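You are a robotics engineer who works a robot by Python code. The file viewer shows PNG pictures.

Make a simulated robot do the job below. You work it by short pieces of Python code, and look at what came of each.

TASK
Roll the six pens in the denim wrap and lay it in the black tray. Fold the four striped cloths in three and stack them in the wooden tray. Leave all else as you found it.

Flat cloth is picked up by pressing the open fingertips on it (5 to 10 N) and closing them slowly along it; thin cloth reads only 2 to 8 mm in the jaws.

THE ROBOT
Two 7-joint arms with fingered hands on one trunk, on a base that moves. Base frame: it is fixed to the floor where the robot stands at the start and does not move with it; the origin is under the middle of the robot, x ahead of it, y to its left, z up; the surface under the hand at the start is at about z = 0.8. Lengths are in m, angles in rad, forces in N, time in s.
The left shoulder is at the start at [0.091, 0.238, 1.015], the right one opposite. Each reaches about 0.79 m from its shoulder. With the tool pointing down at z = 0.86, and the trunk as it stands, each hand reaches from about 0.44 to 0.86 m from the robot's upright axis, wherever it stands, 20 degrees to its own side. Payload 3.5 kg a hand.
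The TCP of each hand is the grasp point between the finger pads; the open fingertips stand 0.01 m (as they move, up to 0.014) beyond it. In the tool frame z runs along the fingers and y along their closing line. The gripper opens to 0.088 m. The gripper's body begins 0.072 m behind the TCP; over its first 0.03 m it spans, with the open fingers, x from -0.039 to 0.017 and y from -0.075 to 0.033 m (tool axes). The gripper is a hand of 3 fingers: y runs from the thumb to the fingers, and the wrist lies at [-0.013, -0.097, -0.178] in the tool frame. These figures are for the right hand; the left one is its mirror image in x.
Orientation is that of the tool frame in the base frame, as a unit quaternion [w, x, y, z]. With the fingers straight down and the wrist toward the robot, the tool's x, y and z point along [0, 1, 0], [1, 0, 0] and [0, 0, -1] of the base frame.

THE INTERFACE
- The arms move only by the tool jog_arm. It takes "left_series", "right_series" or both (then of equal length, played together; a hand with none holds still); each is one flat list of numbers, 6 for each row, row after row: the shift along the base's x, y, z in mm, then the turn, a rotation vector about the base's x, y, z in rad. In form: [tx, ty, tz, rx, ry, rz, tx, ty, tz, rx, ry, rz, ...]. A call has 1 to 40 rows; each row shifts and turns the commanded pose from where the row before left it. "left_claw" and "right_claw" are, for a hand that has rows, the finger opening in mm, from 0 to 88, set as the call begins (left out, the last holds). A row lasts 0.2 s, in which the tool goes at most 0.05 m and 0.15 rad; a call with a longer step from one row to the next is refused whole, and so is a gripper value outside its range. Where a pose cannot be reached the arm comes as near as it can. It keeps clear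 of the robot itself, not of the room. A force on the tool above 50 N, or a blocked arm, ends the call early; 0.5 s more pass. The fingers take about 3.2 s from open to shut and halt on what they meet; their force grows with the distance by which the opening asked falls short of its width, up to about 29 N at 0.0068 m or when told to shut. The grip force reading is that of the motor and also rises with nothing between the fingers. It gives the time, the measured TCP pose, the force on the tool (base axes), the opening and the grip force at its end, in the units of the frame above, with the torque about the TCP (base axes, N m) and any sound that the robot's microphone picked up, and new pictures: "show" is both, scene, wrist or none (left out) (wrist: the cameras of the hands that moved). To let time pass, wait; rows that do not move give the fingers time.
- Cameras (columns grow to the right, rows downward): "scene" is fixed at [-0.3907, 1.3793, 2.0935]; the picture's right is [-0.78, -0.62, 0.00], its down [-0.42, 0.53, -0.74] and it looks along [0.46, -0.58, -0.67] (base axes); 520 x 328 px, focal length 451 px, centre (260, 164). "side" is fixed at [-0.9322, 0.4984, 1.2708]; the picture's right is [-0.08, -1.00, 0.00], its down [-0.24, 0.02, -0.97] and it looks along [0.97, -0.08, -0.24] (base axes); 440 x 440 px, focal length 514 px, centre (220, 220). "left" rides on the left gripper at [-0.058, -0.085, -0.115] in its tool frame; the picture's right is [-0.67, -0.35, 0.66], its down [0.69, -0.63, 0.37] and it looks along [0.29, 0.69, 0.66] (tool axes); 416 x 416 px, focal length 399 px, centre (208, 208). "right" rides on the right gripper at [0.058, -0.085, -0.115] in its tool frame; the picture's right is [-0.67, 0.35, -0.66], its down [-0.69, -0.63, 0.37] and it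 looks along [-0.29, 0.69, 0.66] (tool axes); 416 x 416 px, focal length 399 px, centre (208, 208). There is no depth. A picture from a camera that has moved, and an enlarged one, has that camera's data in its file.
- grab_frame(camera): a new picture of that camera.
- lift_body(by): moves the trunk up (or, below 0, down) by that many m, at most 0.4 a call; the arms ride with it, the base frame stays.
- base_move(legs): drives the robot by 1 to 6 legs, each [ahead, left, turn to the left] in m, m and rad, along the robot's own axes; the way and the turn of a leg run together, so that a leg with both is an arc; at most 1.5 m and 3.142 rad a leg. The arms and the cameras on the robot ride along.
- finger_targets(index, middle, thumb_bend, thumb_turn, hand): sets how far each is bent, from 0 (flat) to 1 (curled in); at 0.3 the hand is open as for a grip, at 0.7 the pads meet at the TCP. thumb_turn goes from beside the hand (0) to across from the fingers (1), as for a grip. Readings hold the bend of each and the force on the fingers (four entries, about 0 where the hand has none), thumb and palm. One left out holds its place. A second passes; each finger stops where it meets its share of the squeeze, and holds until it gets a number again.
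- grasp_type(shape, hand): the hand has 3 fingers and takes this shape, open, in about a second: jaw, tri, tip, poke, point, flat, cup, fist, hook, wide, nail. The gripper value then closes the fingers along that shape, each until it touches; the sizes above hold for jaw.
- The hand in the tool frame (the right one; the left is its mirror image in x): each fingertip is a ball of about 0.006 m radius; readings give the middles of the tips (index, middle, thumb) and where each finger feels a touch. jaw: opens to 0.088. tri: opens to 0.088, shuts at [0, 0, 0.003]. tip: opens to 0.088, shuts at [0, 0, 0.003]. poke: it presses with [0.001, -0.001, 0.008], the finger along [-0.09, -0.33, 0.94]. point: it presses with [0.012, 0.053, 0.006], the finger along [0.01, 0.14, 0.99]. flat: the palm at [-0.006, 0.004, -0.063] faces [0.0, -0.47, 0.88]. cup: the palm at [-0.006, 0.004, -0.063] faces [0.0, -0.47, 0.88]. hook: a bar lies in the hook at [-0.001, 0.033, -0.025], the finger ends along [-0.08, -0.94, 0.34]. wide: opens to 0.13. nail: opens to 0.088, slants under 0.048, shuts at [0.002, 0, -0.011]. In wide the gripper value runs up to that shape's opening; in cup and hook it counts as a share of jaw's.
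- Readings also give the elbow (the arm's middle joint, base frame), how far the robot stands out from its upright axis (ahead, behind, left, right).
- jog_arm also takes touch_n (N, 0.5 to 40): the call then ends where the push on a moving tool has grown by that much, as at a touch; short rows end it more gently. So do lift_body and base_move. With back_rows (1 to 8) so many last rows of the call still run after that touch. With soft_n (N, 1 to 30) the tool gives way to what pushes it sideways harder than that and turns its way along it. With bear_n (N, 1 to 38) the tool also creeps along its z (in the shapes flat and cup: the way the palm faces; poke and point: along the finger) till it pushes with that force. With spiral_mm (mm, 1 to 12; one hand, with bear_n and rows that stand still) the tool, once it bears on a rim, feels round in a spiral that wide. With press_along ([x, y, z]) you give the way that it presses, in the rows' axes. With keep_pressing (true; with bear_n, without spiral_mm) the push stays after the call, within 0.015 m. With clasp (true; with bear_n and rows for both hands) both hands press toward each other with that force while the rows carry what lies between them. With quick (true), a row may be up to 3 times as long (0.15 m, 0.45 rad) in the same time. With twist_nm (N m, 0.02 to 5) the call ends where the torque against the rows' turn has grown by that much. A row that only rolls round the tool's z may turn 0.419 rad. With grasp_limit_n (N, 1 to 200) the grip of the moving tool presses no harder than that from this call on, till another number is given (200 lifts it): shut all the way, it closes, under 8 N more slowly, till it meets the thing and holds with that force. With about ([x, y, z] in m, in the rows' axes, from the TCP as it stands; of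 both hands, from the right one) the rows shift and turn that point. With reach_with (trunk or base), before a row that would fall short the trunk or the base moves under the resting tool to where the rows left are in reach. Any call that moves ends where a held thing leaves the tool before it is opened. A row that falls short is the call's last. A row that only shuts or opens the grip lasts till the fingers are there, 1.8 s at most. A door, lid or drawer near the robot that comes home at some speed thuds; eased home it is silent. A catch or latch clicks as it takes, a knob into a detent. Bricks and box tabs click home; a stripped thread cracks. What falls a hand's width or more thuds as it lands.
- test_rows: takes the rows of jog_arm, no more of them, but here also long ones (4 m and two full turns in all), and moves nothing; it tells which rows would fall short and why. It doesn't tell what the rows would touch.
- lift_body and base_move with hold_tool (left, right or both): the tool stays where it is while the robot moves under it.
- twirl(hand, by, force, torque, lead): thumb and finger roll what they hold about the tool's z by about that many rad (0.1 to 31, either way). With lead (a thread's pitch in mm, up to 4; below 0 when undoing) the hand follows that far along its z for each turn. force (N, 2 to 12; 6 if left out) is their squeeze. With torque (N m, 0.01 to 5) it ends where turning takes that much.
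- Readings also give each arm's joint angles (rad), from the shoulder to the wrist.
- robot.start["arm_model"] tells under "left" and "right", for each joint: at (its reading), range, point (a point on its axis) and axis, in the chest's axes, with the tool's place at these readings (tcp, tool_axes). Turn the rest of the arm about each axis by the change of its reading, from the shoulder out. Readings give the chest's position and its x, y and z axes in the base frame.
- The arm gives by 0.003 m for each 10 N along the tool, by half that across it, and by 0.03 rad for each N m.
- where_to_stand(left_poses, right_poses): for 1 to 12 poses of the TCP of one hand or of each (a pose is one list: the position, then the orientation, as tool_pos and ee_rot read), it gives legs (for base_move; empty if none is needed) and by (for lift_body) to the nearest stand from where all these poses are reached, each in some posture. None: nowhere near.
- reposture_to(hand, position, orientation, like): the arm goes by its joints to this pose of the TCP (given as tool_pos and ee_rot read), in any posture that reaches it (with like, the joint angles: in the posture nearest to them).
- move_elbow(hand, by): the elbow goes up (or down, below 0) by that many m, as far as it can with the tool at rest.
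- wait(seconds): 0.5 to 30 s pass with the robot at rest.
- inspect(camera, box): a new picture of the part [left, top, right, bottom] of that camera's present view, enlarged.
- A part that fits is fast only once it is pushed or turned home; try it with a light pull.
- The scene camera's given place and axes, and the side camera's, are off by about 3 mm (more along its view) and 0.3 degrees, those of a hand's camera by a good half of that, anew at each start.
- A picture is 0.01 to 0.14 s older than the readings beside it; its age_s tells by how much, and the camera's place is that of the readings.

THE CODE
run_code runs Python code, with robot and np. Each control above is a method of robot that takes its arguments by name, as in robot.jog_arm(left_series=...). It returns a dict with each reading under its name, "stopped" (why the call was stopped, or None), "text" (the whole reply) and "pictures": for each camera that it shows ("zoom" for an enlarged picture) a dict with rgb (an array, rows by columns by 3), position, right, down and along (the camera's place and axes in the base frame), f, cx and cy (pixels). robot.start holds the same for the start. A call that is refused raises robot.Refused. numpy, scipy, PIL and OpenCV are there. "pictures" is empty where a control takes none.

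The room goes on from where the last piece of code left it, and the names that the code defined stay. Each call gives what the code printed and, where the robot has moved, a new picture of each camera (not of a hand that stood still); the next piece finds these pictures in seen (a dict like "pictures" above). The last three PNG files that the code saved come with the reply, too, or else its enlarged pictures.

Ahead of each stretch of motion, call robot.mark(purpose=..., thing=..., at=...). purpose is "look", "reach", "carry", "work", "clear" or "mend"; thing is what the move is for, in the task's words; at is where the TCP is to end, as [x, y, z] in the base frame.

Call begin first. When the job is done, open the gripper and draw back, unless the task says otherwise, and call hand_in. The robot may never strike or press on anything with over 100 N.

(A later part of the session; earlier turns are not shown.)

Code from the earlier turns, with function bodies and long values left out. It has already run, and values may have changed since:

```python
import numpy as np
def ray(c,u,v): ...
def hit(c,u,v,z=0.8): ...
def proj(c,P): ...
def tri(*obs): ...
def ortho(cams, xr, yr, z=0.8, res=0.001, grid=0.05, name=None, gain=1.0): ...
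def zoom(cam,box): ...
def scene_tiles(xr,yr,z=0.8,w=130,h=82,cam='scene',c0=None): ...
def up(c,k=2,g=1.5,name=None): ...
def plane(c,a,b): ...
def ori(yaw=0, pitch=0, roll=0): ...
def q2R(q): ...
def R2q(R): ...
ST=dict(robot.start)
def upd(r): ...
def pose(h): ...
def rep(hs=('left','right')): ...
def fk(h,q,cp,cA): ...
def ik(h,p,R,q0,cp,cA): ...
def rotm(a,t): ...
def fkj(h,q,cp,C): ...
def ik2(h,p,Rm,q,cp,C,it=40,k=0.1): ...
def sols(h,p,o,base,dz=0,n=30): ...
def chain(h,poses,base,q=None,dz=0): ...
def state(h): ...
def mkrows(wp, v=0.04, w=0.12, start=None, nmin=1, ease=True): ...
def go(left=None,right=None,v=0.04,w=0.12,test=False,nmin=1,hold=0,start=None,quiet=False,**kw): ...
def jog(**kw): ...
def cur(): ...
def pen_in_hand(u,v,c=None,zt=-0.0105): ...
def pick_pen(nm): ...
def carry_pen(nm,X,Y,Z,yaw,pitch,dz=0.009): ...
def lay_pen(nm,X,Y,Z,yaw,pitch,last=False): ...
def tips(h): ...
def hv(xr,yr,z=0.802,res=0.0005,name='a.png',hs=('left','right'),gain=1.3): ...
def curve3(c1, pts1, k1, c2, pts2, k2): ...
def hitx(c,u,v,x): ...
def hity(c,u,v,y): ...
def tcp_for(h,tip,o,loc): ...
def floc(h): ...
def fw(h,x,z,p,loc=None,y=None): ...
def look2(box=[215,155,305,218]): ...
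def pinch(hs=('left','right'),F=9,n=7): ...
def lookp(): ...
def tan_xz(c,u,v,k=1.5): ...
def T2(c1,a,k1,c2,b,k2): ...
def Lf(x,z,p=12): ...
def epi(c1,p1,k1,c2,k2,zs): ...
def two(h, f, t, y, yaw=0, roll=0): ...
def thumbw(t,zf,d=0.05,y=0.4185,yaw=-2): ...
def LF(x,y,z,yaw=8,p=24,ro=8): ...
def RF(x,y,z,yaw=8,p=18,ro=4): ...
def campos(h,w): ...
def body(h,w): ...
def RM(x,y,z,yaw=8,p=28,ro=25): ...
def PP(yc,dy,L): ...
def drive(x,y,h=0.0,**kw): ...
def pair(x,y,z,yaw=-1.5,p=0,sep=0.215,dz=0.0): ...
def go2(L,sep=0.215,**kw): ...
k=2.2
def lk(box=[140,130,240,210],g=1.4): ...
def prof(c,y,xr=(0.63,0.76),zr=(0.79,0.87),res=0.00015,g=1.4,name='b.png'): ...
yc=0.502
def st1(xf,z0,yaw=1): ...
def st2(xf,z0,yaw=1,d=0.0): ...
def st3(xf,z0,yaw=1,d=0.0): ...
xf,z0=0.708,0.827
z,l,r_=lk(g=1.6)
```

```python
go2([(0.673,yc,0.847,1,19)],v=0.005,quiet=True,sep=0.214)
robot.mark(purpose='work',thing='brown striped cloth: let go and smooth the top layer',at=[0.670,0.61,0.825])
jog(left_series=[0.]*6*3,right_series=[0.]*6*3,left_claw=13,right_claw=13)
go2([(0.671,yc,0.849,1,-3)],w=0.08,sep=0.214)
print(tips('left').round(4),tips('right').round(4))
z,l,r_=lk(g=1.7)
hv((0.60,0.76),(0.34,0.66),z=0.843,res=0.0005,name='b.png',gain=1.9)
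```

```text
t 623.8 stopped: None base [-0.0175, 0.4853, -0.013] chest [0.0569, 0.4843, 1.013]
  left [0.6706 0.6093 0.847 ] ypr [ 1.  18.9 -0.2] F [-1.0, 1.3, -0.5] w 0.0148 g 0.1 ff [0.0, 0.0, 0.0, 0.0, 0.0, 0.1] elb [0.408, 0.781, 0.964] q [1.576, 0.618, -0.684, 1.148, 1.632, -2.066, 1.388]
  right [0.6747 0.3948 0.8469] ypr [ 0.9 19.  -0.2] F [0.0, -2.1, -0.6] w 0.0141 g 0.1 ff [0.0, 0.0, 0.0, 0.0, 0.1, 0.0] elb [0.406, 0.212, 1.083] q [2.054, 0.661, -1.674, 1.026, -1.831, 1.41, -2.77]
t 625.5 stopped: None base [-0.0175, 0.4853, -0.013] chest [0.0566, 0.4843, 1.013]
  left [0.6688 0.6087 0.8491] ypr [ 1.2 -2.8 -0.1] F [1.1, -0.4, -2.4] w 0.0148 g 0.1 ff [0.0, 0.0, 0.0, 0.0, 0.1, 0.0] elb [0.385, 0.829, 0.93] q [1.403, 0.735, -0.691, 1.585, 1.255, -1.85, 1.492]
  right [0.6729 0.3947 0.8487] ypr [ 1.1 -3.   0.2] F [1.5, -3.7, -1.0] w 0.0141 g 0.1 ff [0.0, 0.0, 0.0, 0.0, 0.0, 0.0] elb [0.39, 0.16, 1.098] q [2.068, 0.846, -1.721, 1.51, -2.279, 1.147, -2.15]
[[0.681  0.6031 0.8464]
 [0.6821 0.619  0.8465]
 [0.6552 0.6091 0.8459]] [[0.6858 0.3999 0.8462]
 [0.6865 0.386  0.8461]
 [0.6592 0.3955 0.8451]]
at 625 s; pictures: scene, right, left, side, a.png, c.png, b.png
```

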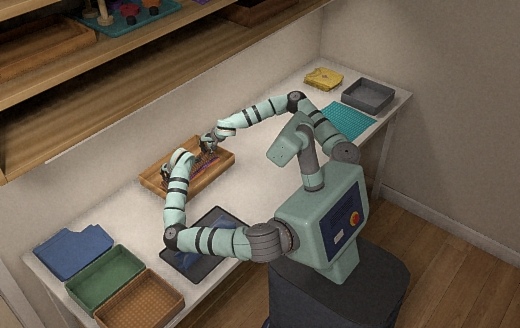

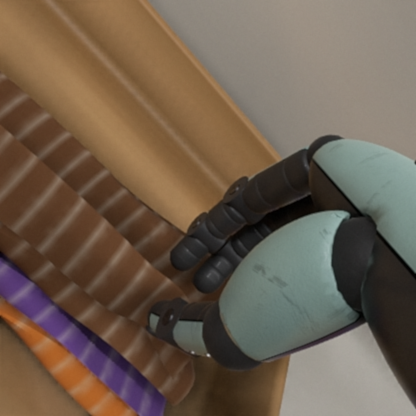

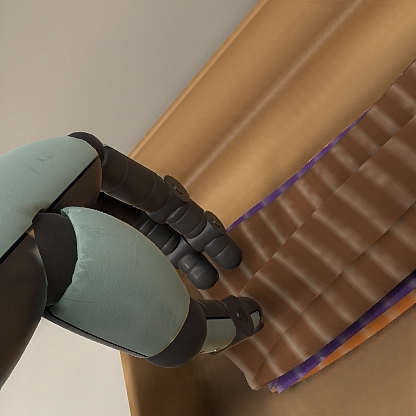

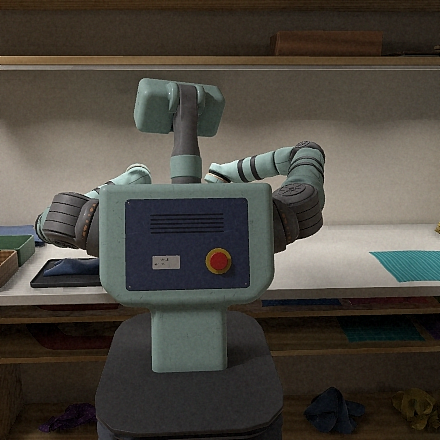

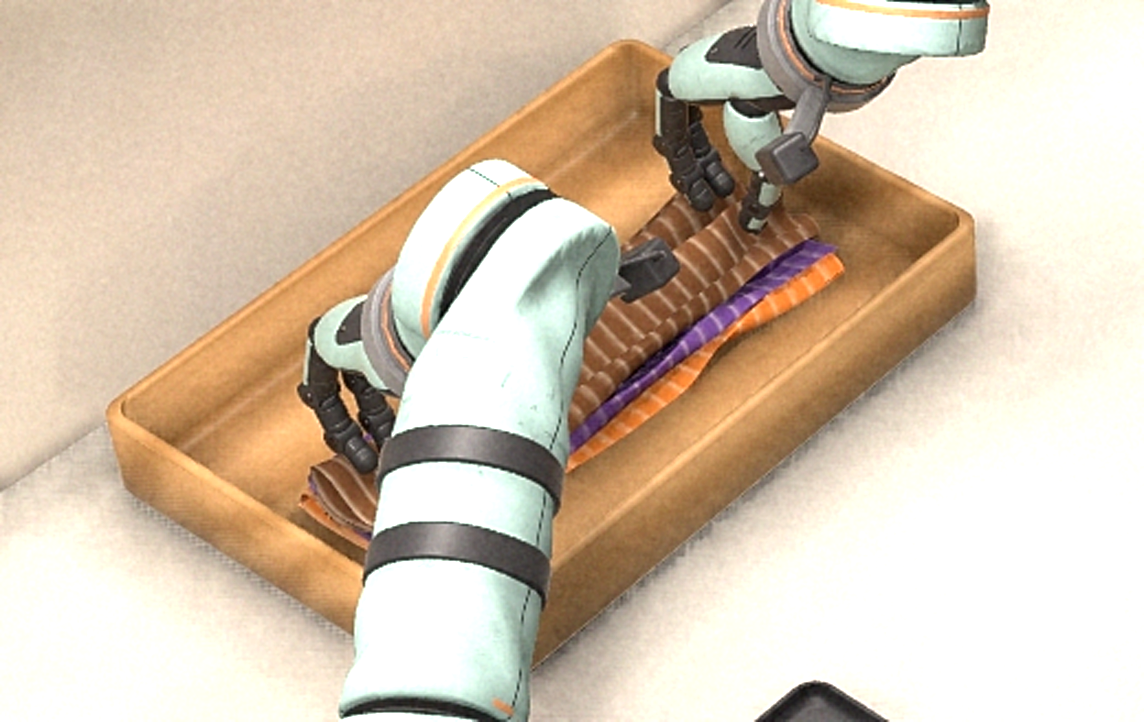

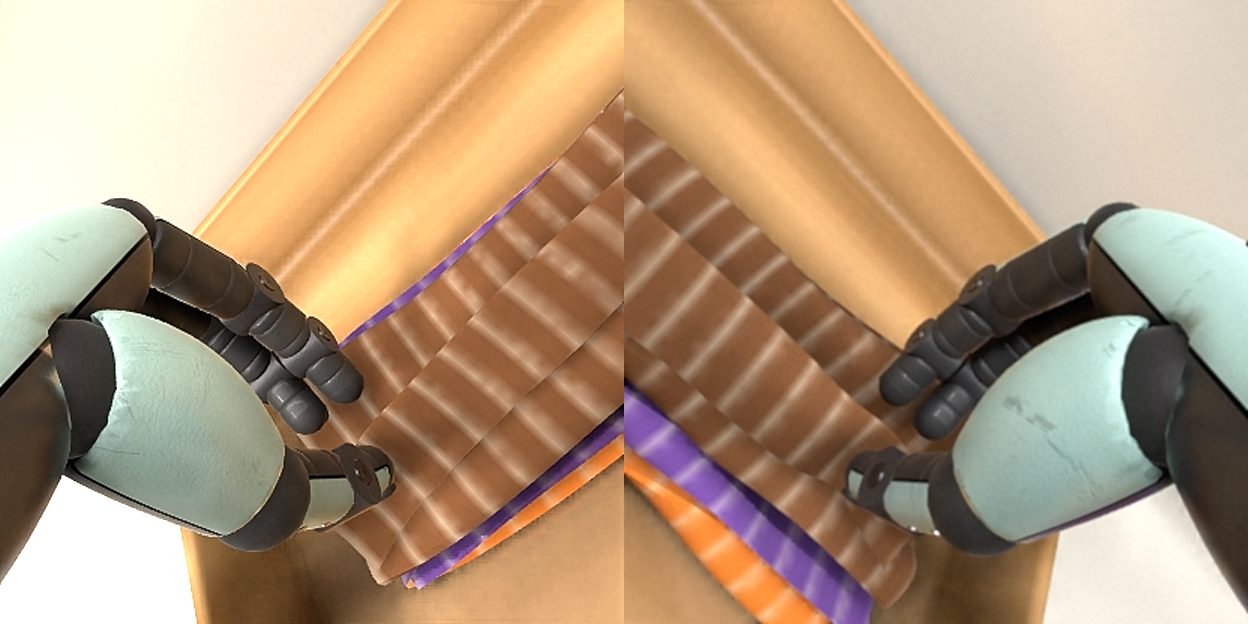

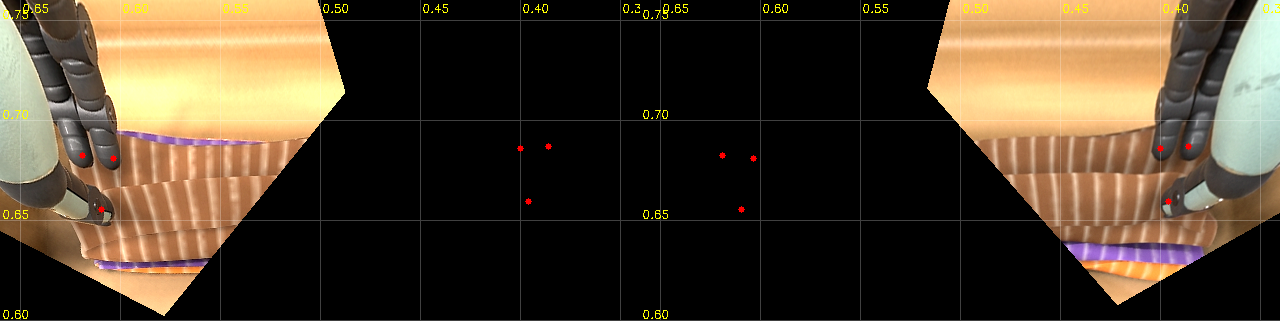

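```python
go(left=[(0.669,0.609,0.8245,1,-3,0)],right=[(0.673,0.394,0.8235,1,-3,0)],v=0.006,hold=1)
jog(left_series=[0.]*6*4,right_series=[0.]*6*4,left_claw=27,right_claw=27)
print(tips('left').round(4),tips('right').round(4))
robot.mark(purpose='clear',thing='brown striped cloth',at=[0.665,0.61,0.895])
go2([(0.671,yc,0.852,1,-2),(0.662,yc,0.895,1,2)],v=0.012)
z,l,r_=lk(g=1.6)
hv((0.60,0.76),(0.34,0.66),z=0.835,res=0.0005,name='b.png',gain=1.8)
```

```text
t 627.1 stopped: None base [-0.0175, 0.4853, -0.013] chest [0.0565, 0.4843, 1.013]
  left [0.6689 0.6098 0.8249] ypr [ 1.2 -2.8 -0.1] F [-0.5, 0.2, -0.5] w 0.0148 g 0.1 ff [0.0, 0.0, 0.1, 0.0, 0.1, 0.0] elb [0.38, 0.83, 0.917] q [1.361, 0.726, -0.705, 1.583, 1.197, -1.794, 1.473]
  right [0.6729 0.3937 0.8239] ypr [ 1.1 -3.2 -0.2] F [0.0, -1.6, -0.3] w 0.0141 g 0.1 ff [0.0, 0.0, 0.1, 0.0, 0.1, 0.0] elb [0.394, 0.161, 1.085] q [2.028, 0.829, -1.735, 1.51, -2.332, 1.122, -2.1]
t 628.8 stopped: None base [-0.0175, 0.4853, -0.013] chest [0.0565, 0.4843, 1.013]
  left [0.6692 0.6098 0.8242] ypr [ 1.2 -2.8 -0.1] F [-0.3, 0.0, -1.3] w 0.0278 g 0.0 ff [0.1, 0.1, 0.0, 0.0, 0.0, 0.0] elb [0.38, 0.83, 0.917] q [1.36, 0.726, -0.705, 1.581, 1.196, -1.792, 1.471]
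  right [0.6729 0.3937 0.824 ] ypr [ 1.1 -3.2 -0.2] F [-0.1, -1.7, -0.5] w 0.0226 g 3.3 ff [0.0, 0.0, 0.0, 0.0, 0.0, 0.1] elb [0.394, 0.161, 1.085] q [2.028, 0.829, -1.735, 1.511, -2.332, 1.122, -2.1]
[[0.689  0.6056 0.8225]
 [0.688  0.6194 0.8221]
 [0.6484 0.6095 0.8215]] [[0.6861 0.3989 0.8229]
 [0.6874 0.3851 0.8229]
 [0.6625 0.3945 0.824 ]]
t 630.9 stopped: None base [-0.0175, 0.4853, -0.013] chest [0.0567, 0.4842, 1.013]
  left [0.6599 0.6094 0.8944] ypr [0.7 1.8 0.2] F [0.4, -1.8, -3.2] w 0.0278 g 0.1 ff [0.0, 0.1, 0.0, 0.0, 0.0, 0.0] elb [0.395, 0.822, 0.961] q [1.513, 0.745, -0.665, 1.538, 1.473, -2.018, 1.529]
  right [0.6637 0.3944 0.8946] ypr [ 1.   2.1 -0.1] F [0.9, -1.4, -1.7] w 0.0263 g 0.1 ff [0.1, 0.0, 0.0, 0.0, 0.0, 0.0] elb [0.384, 0.164, 1.123] q [2.157, 0.857, -1.698, 1.456, -2.093, 1.253, -2.347]
at 631 s; pictures: scene, right, left, side, a.png, c.png, b.png
```

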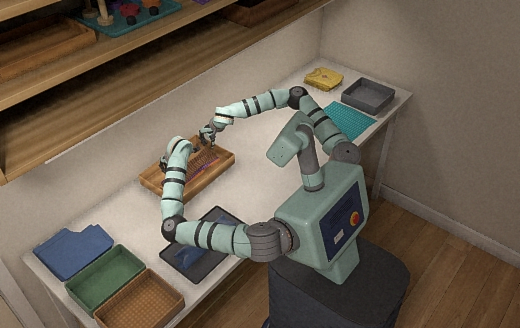

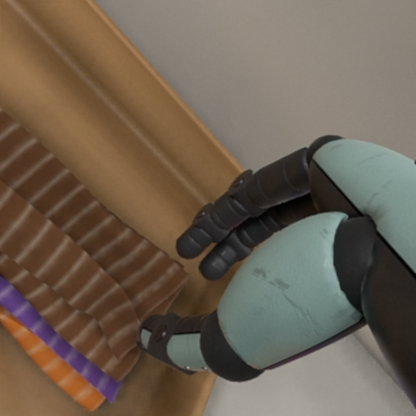

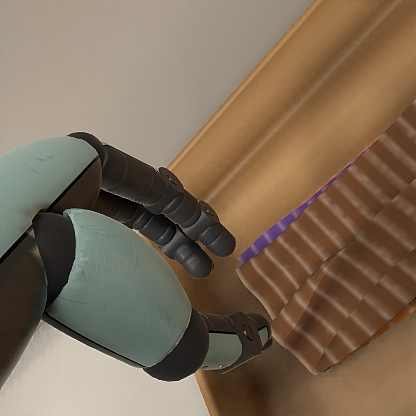

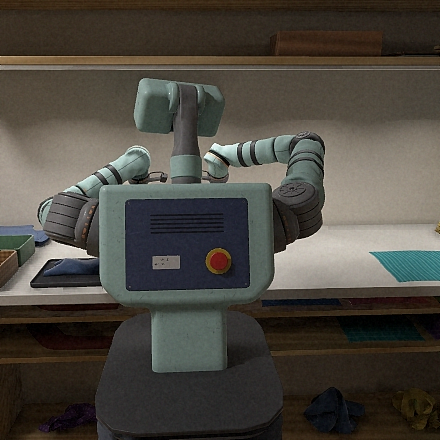

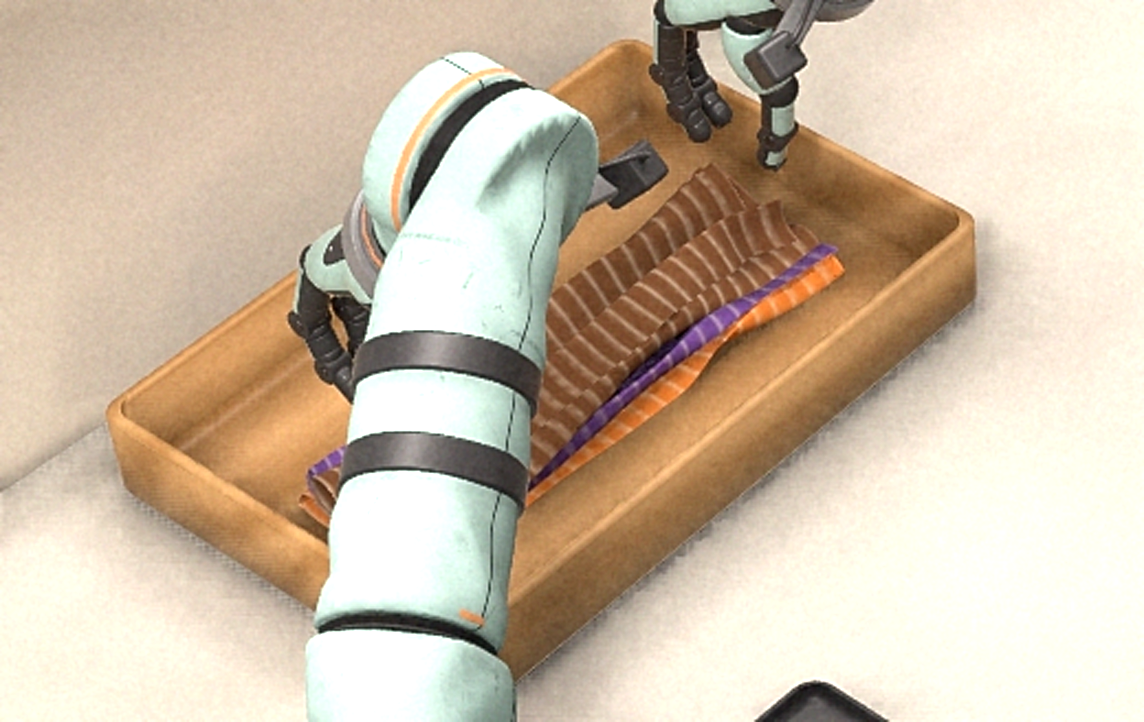

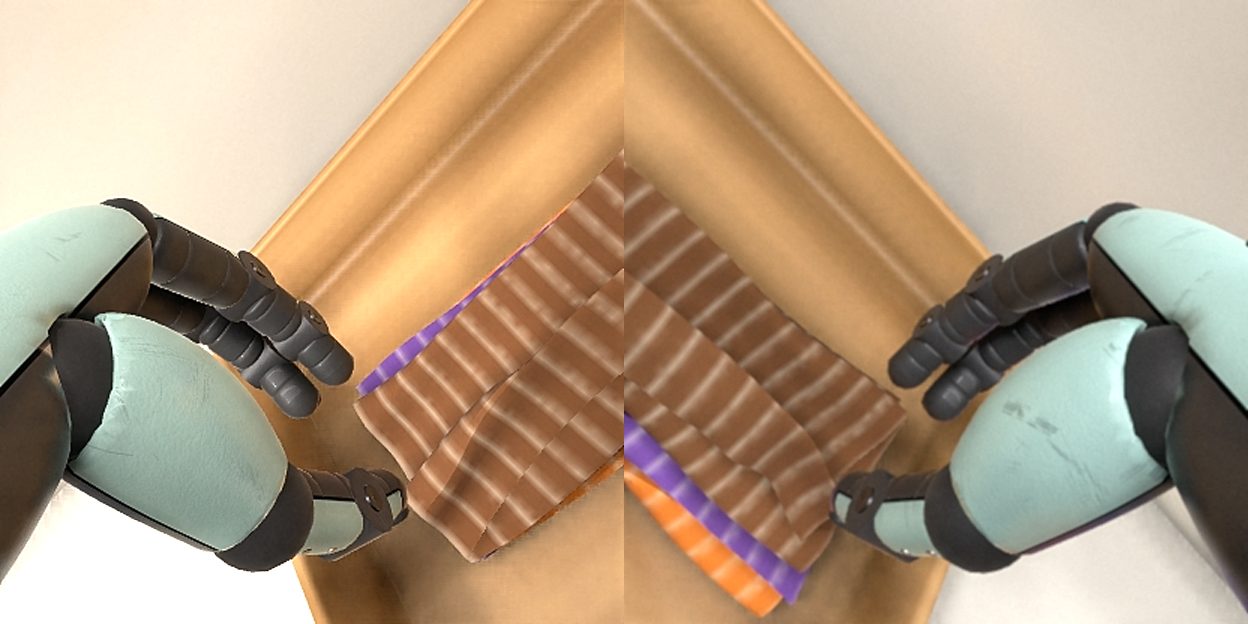

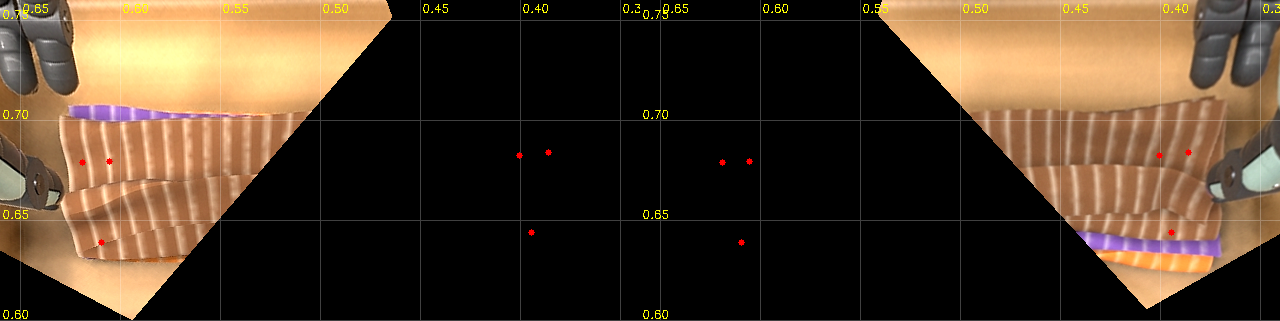

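```python
zt_=zoom('scene',[300,55,420,150]);up(zt_,2.2,1.4,'a.png')
im=ortho(zt_,(0.18,0.56),(-0.42,0.0),z=0.802,res=0.0005,name='b.png',gain=1.4,grid=0.02)
chain('left',[((0.28,-0.075,0.812),(-2,0,0)),((0.45,0.03,1.11),(0,-26,0))],(-0.26,-0.085))
chain('right',[((0.27,-0.29,0.812),(-2,0,0)),((0.45,-0.185,1.11),(0,-26,0))],(-0.26,-0.085))
s=robot.grab_frame(camera='scene')['pictures']['scene']
print(hit(s,321,56,0.8).round(3),hit(s,412,93,0.8).round(3),hit(s,520,262,0.0).round(3),hit(s,440,224,0.0).round(3))
```

```text
left (0.28, -0.075, 0.812) (-2, 0, 0) err 0.000 q [ 1.72  0.72 -1.3   1.95  1.45 -1.85  2.17] elb [0.16 0.23 1.  ]
left (0.45, 0.03, 1.11) (0, -26, 0) err 0.000 q [ 1.99  0.91 -0.96  1.47  1.34 -1.65  1.45] elb [0.14 0.26 1.1 ]
right (0.27, -0.29, 0.812) (-2, 0, 0) err 0.000 q [ 1.92  1.38 -1.72  2.25 -2.59  1.3  -1.93] elb [ 0.06 -0.54  1.09]
right (0.45, -0.185, 1.11) (0, -26, 0) err 0.000 q [ 2.48  0.96 -1.76  1.45 -2.26  1.18 -2.24] elb [ 0.09 -0.41  1.21]
[ 0.792 -0.668  0.8  ] [ 0.218 -0.637  0.8  ] [-0.598 -0.681  0.   ] [-0.142 -0.668  0.   ]
at 631 s; pictures: a.png, b.png
```

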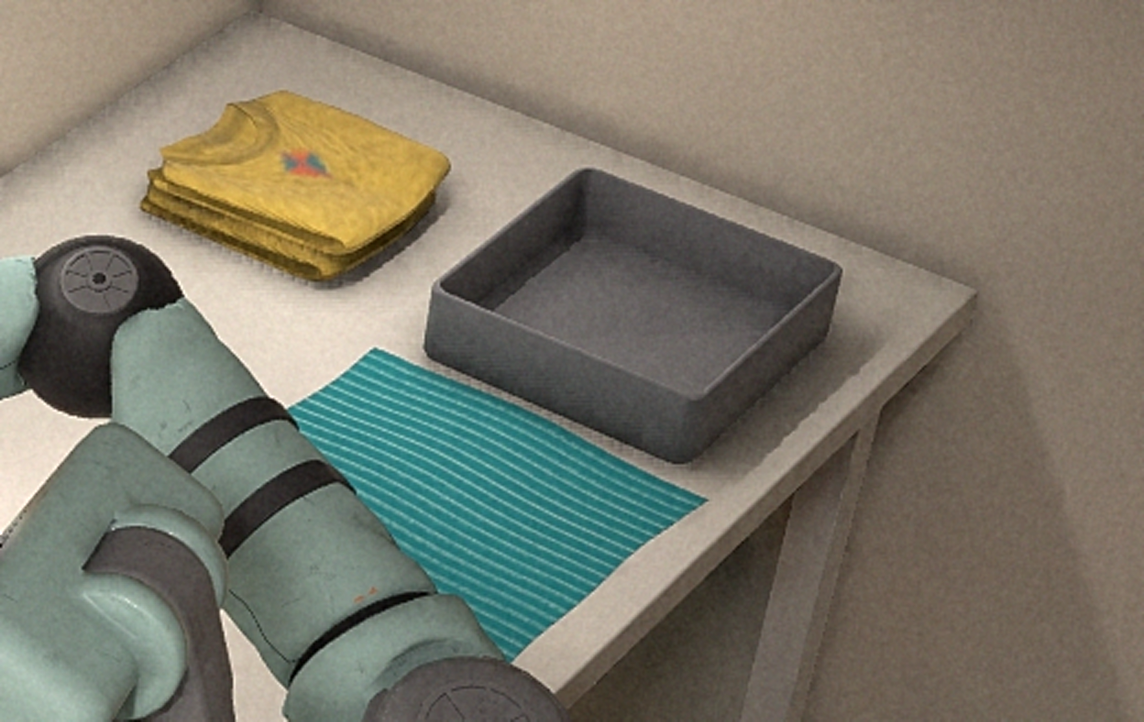

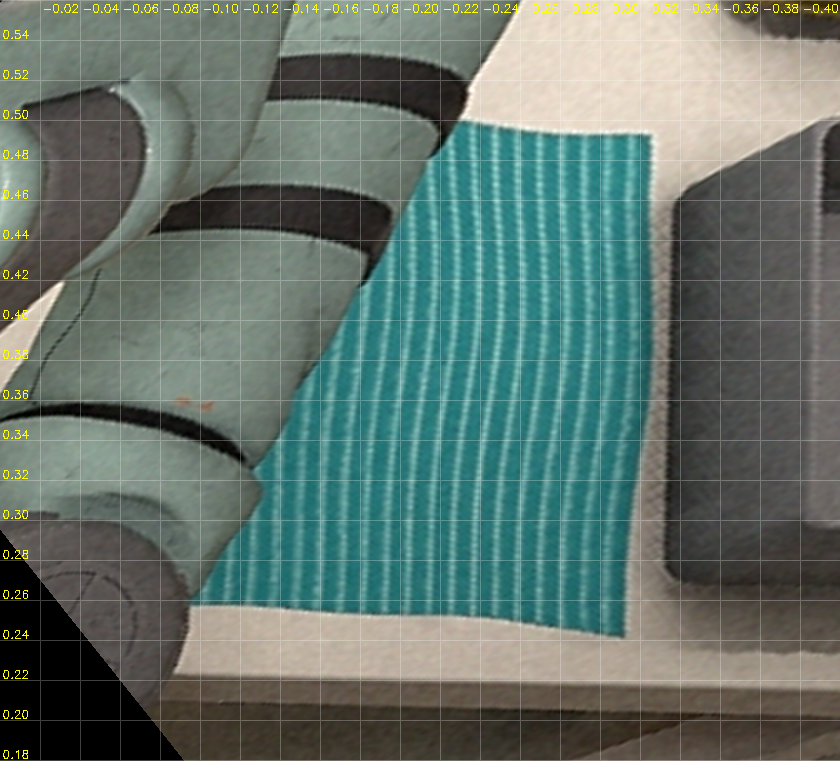

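```python
robot.mark(purpose='reach',thing='teal striped cloth',at=[0.278,-0.073,0.84])
drive(-0.26,-0.07)
z=zoom('scene',[150,140,230,200]);up(z,2.2,1.5,'a.png')
sd=zoom('side',[120,200,240,260]);up(sd,2.2,1.7,'c.png')
wl=[(0.33,-0.035,0.875,-2,0,0),(0.278,-0.073,0.838,-2.7,0,0)];wr=[(0.322,-0.25,0.875,-2,0,0),(0.268,-0.287,0.838,-2.7,0,0)]
go(left=wl,right=wr,test=True)
go(left=wl,right=wr,v=0.025,left_claw=30,right_claw=30)
print(ST['stands out'])
hv((0.21,0.35),(-0.345,-0.025),res=0.0005,name='b.png')
```

```text
t 634.7 stopped: None base [-0.2569, -0.0565, -0.034] chest [-0.1884, -0.0612, 1.0131]
  left [0.4174 0.0524 0.8956] ypr [-0.4  1.7  0.2] F [0.5, 1.4, -1.4] w 0.0278 g 0.0 ff [0.1, 0.0, 0.1, 0.0, 0.0, 0.1] elb [0.157, 0.27, 0.962] q [1.515, 0.745, -0.665, 1.536, 1.475, -2.018, 1.529]
  right [ 0.4165 -0.1622  0.8953] ypr [-0.2  2.  -0.1] F [1.4, -3.2, -2.2] w 0.0263 g 0.0 ff [0.1, 0.0, 0.0, 0.0, 0.0, 0.1] elb [0.133, -0.387, 1.124] q [2.159, 0.857, -1.698, 1.457, -2.093, 1.253, -2.346]
7 rows: every row is in reach
left fingertips at the last pose, as now bent (base frame): [[0.297, -0.079, 0.835], [0.298, -0.065, 0.835], [0.259, -0.072, 0.836]]
right fingertips at the last pose, as now bent (base frame): [[0.287, -0.283, 0.835], [0.288, -0.297, 0.835], [0.248, -0.286, 0.835]]
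t 637.2 stopped: None base [-0.2568, -0.0563, -0.034] chest [-0.1887, -0.0615, 1.0126]
  left [ 0.2778 -0.073   0.8381] ypr [-2.6  0.2 -0.1] F [1.5, -0.5, -0.3] w 0.0303 g 0.1 ff [0.0, 0.0, 0.0, 0.0, 0.0, 0.1] elb [0.165, 0.221, 0.939] q [1.529, 0.581, -0.953, 1.95, 1.56, -2.292, 2.231]
  right [ 0.2676 -0.2872  0.8377] ypr [-2.8  0.2  0.1] F [1.2, -0.8, -0.5] w 0.0285 g 0.0 ff [0.0, 0.1, 0.0, 0.0, 0.0, 0.0] elb [0.03, -0.529, 1.115] q [2.086, 1.44, -1.806, 2.26, -2.471, 1.25, -1.986]
[0.59, 0.26, 0.35, 0.54]
at 637 s; pictures: scene, right, left, side, a.png, c.png, b.png
```

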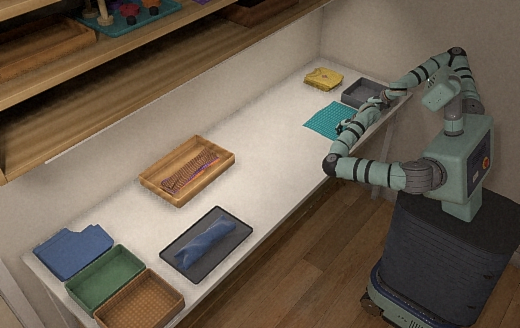

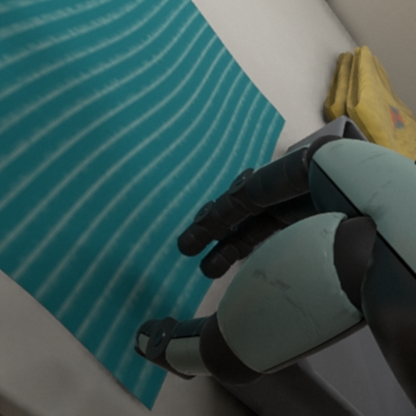

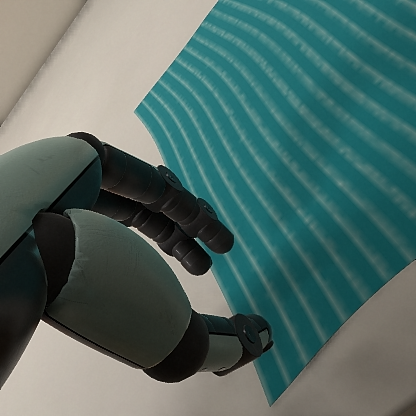

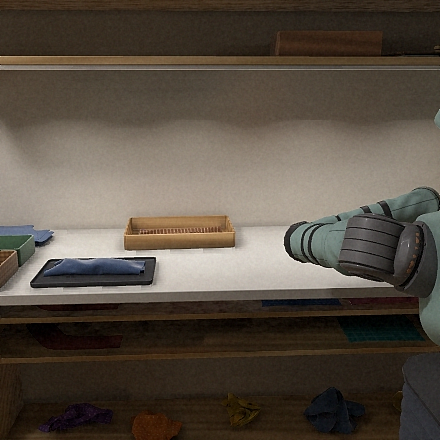

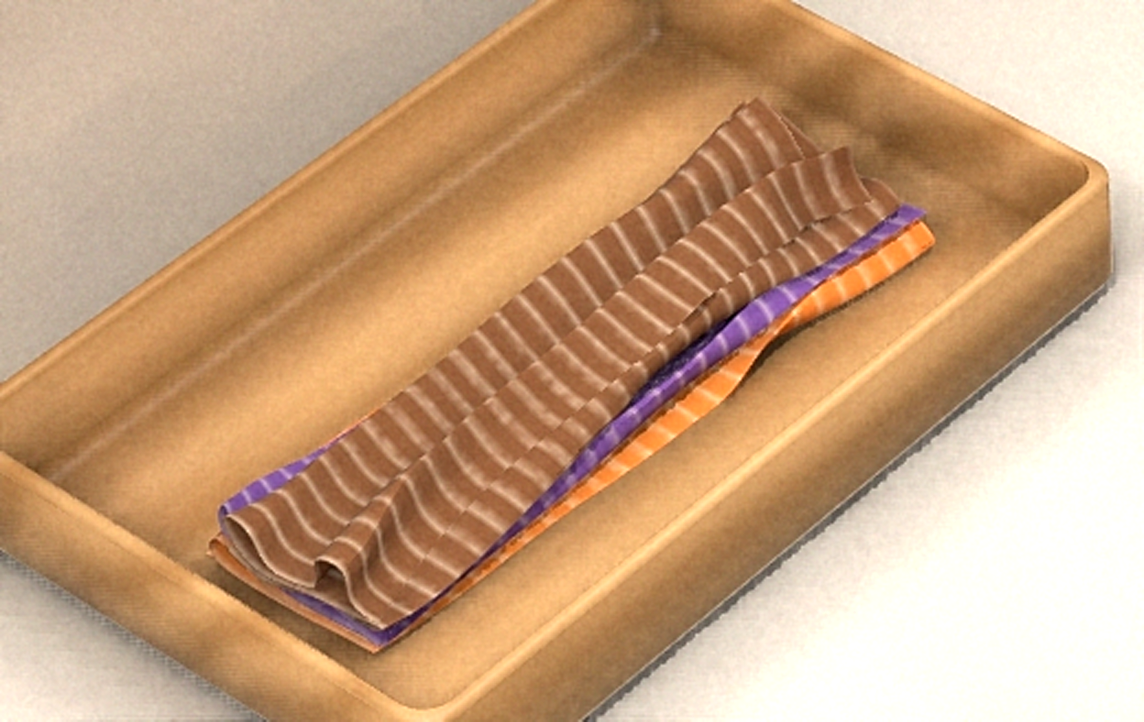

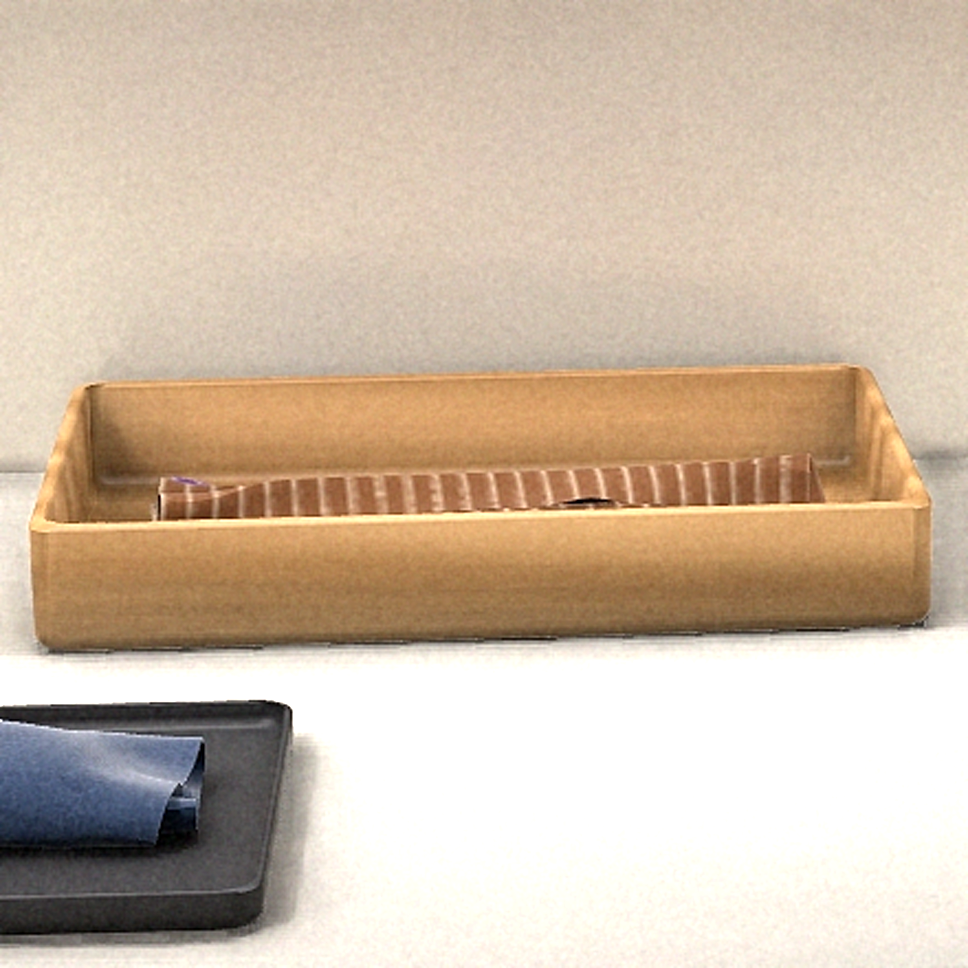

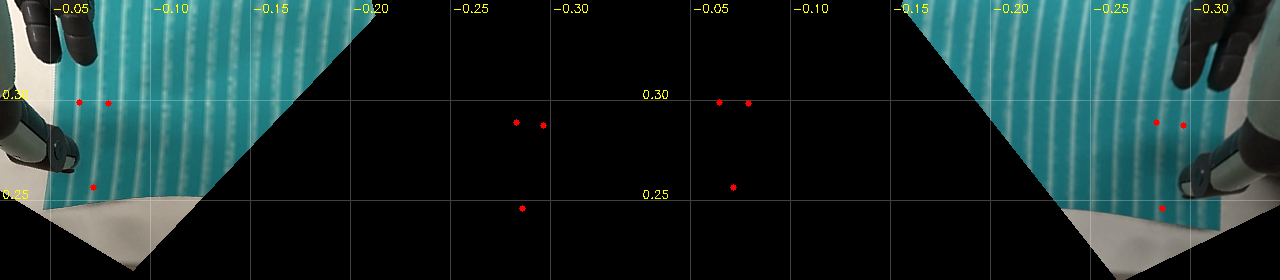

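```python
print([hitx(sd,p[0]/k,p[1]/k,0.672).round(3).tolist() for p in [(170,485),(330,478),(500,472),(700,460),(805,455)]])
go(left=[(0.2765,-0.074,0.8125,-2.7,0,0)],right=[(0.2655,-0.288,0.8115,-2.7,0,0)],v=0.01,quiet=True)
pinch(F=8,n=6)
rep();print(np.linalg.norm(pose('left')[0]-pose('right')[0]))
z,l,r_=lk([295,70,405,160],1.6)
```

```text
[[0.672, 0.62, 0.839], [0.672, 0.557, 0.841], [0.672, 0.489, 0.842], [0.672, 0.409, 0.845], [0.672, 0.367, 0.846]]
left pressed [[0.2975, -0.0791, 0.8084], [0.2977, -0.0658, 0.808], [0.2551, -0.0729, 0.8098]] [1.1, -1.1, 9.1]
right pressed [[0.2869, -0.2836, 0.8063], [0.2854, -0.2968, 0.8073], [0.2434, -0.2877, 0.8077]] [-0.2, -3.2, 8.9]
left shut [[-0.0051, 0.0051, 0.0039], [0.0109, 0.0024, 0.0044], [0.0011, -0.0059, 0.0043]] [ 0.2765 -0.0746  0.8122] 0.0 13.0 None
right shut [[0.0043, -0.0002, 0.0029], [-0.0071, 0.0, 0.0035], [-0.0007, -0.0082, 0.0028]] [ 0.2656 -0.2872  0.8104] 0.0 13.2 None
t 643.1 stopped: None base [-0.2568, -0.0563, -0.034] chest [-0.1907, -0.0612, 1.0129]
  left [ 0.2765 -0.0746  0.8122] ypr [-2.8 -0.3  0.2] F [0.8, -0.7, 8.5] w 0.0 g 13.0 ff [0.1, 0.3, 0.0, 0.0, 0.1, 0.0] elb [0.16, 0.22, 0.92] q [1.471, 0.56, -0.983, 1.941, 1.454, -2.244, 2.197]
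  right [ 0.2656 -0.2872  0.8104] ypr [-2.8 -0.2 -0.2] F [2.2, 1.5, 8.8] w 0.0 g 13.2 ff [0.0, 0.0, 0.0, 0.1, 2.7, 0.0] elb [0.039, -0.527, 1.102] q [2.011, 1.408, -1.822, 2.26, -2.574, 1.232, -1.915]
0.2128868478793371
at 643 s; pictures: scene, right, left, side, a.png, c.png
```

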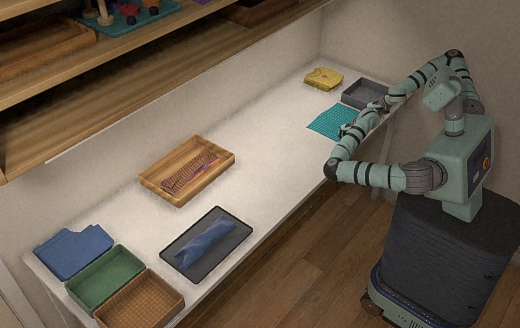

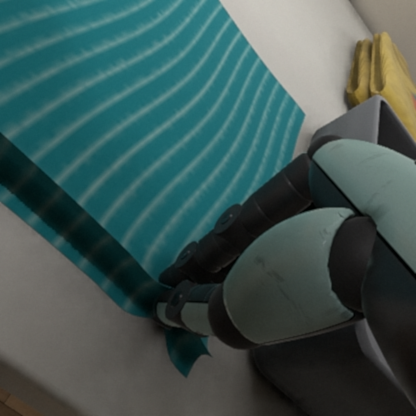

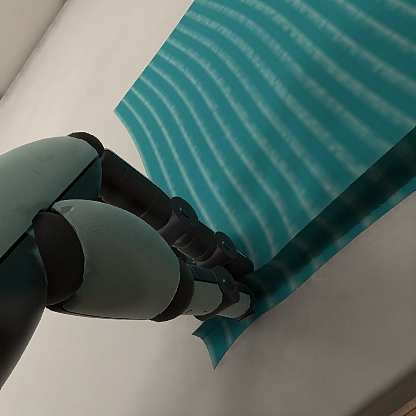

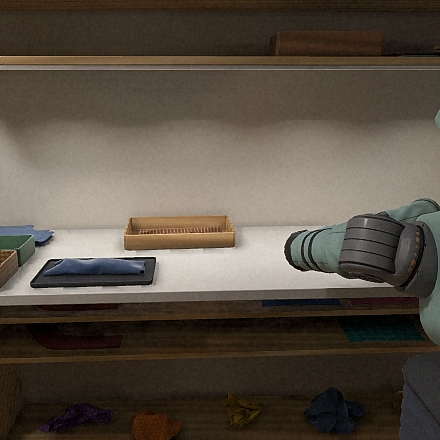

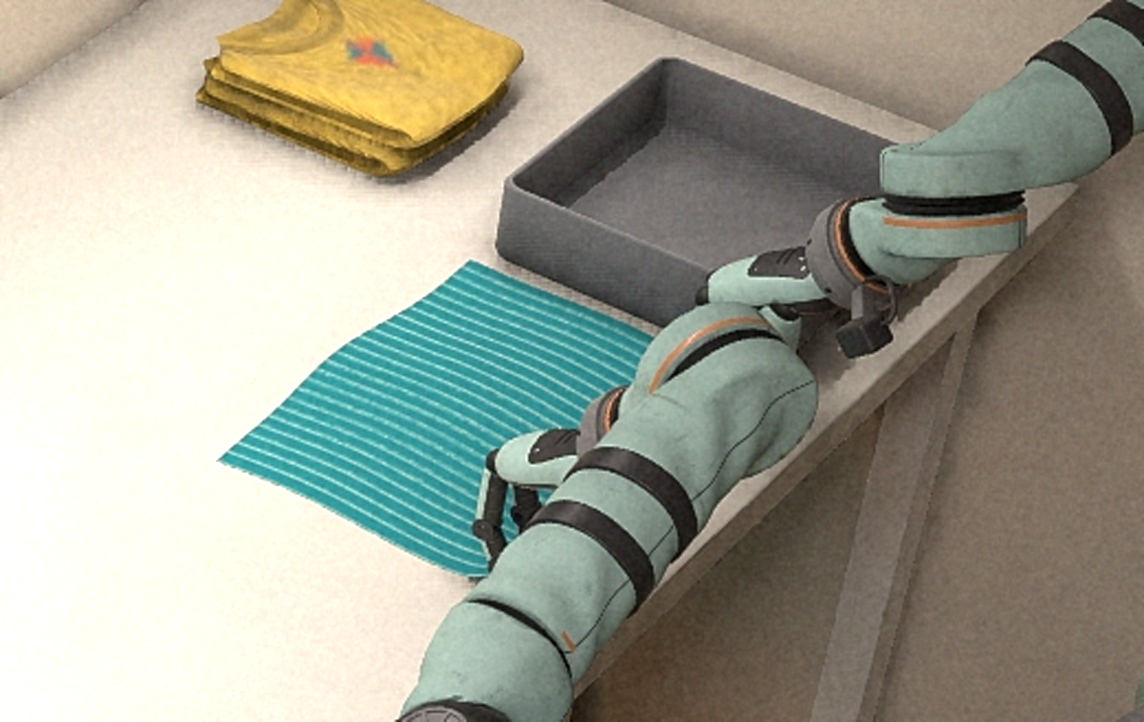

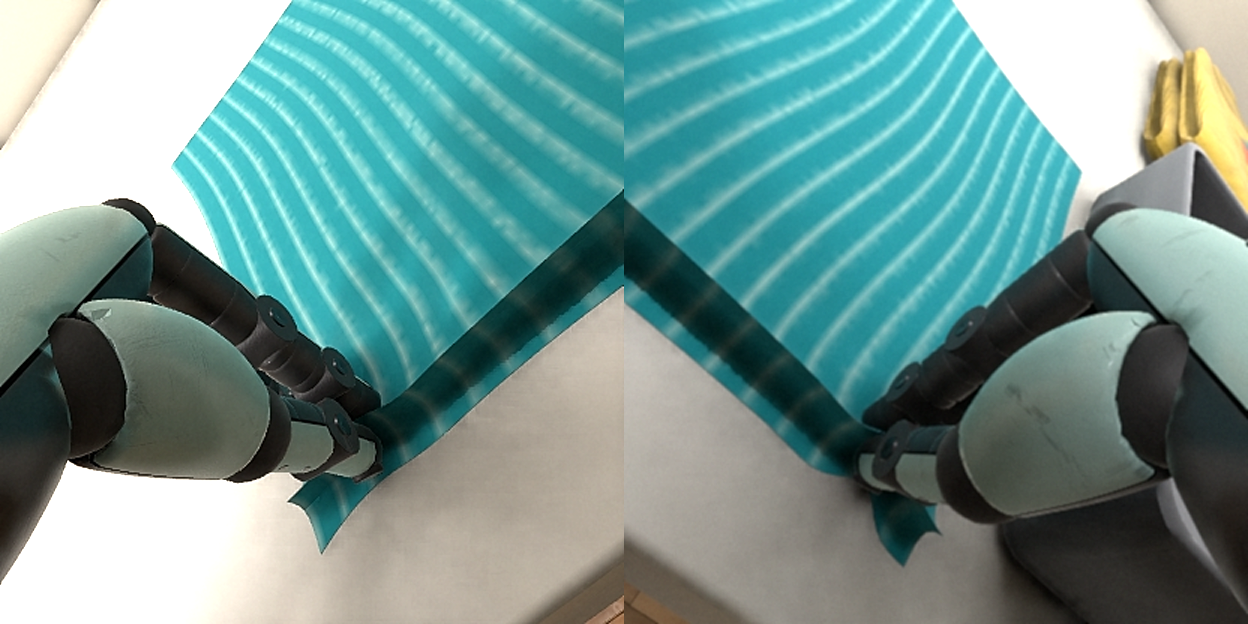

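```python
SEP=0.2108
L=[(0.272,-0.18,0.835,-2.8,0),(0.305,-0.172,0.92,-2.5,-7),(0.37,-0.14,1.015,-2,-16),(0.45,-0.08,1.112,-1.5,-26)]
go2(L,test=True,sep=SEP)
robot.mark(purpose='carry',thing='teal striped cloth',at=[0.71,0.61,1.066])
go2(L,v=0.02,hold=1,sep=SEP)
print(ST['left_fingertips'],ST['right_fingertips'],np.linalg.norm(pose('left')[0]-pose('right')[0]))
z,l,r_=lk([265,55,375,165],1.6)
sd=zoom('side',[290,130,440,280]);up(sd,2.2,1.8,'b.png')
```

```text
11 rows: every row is in reach
left fingertips at the last pose, as now bent (base frame): [[0.459, 0.02, 1.106], [0.458, 0.037, 1.105], [0.45, 0.027, 1.101]]
right fingertips at the last pose, as now bent (base frame): [[0.449, -0.182, 1.106], [0.449, -0.193, 1.105], [0.442, -0.187, 1.102]]
t 648.0 stopped: None base [-0.2568, -0.0563, -0.034] chest [-0.1884, -0.0609, 1.0134]
  left [0.4532 0.0262 1.1084] ypr [ -1.9 -25.6  -0.2] F [-0.7, -2.3, -3.9] w 0.0 g 12.8 ff [0.0, 0.0, 0.0, 0.0, 0.1, 0.0] elb [0.169, 0.241, 1.055] q [1.84, 0.74, -0.623, 1.466, 1.232, -1.892, 1.405]
  right [ 0.4481 -0.1851  1.1084] ypr [ -1.5 -26.1  -0.1] F [1.7, -1.4, -3.7] w 0.0 g 13.3 ff [0.0, 0.0, 0.0, 0.0, 0.1, 0.0] elb [0.09, -0.408, 1.189] q [2.398, 0.995, -1.609, 1.484, -2.361, 1.283, -2.311]
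[[-0.006, 0.0022, 0.0041], [0.0115, 0.0012, 0.0047], [0.0023, -0.0065, 0.0037]] [[0.0043, -0.0002, 0.0029], [-0.0071, 0.0002, 0.0028], [-0.0009, -0.0098, 0.003]] 0.21136153860151566
at 649 s; pictures: scene, right, left, side, a.png, c.png, b.png
```

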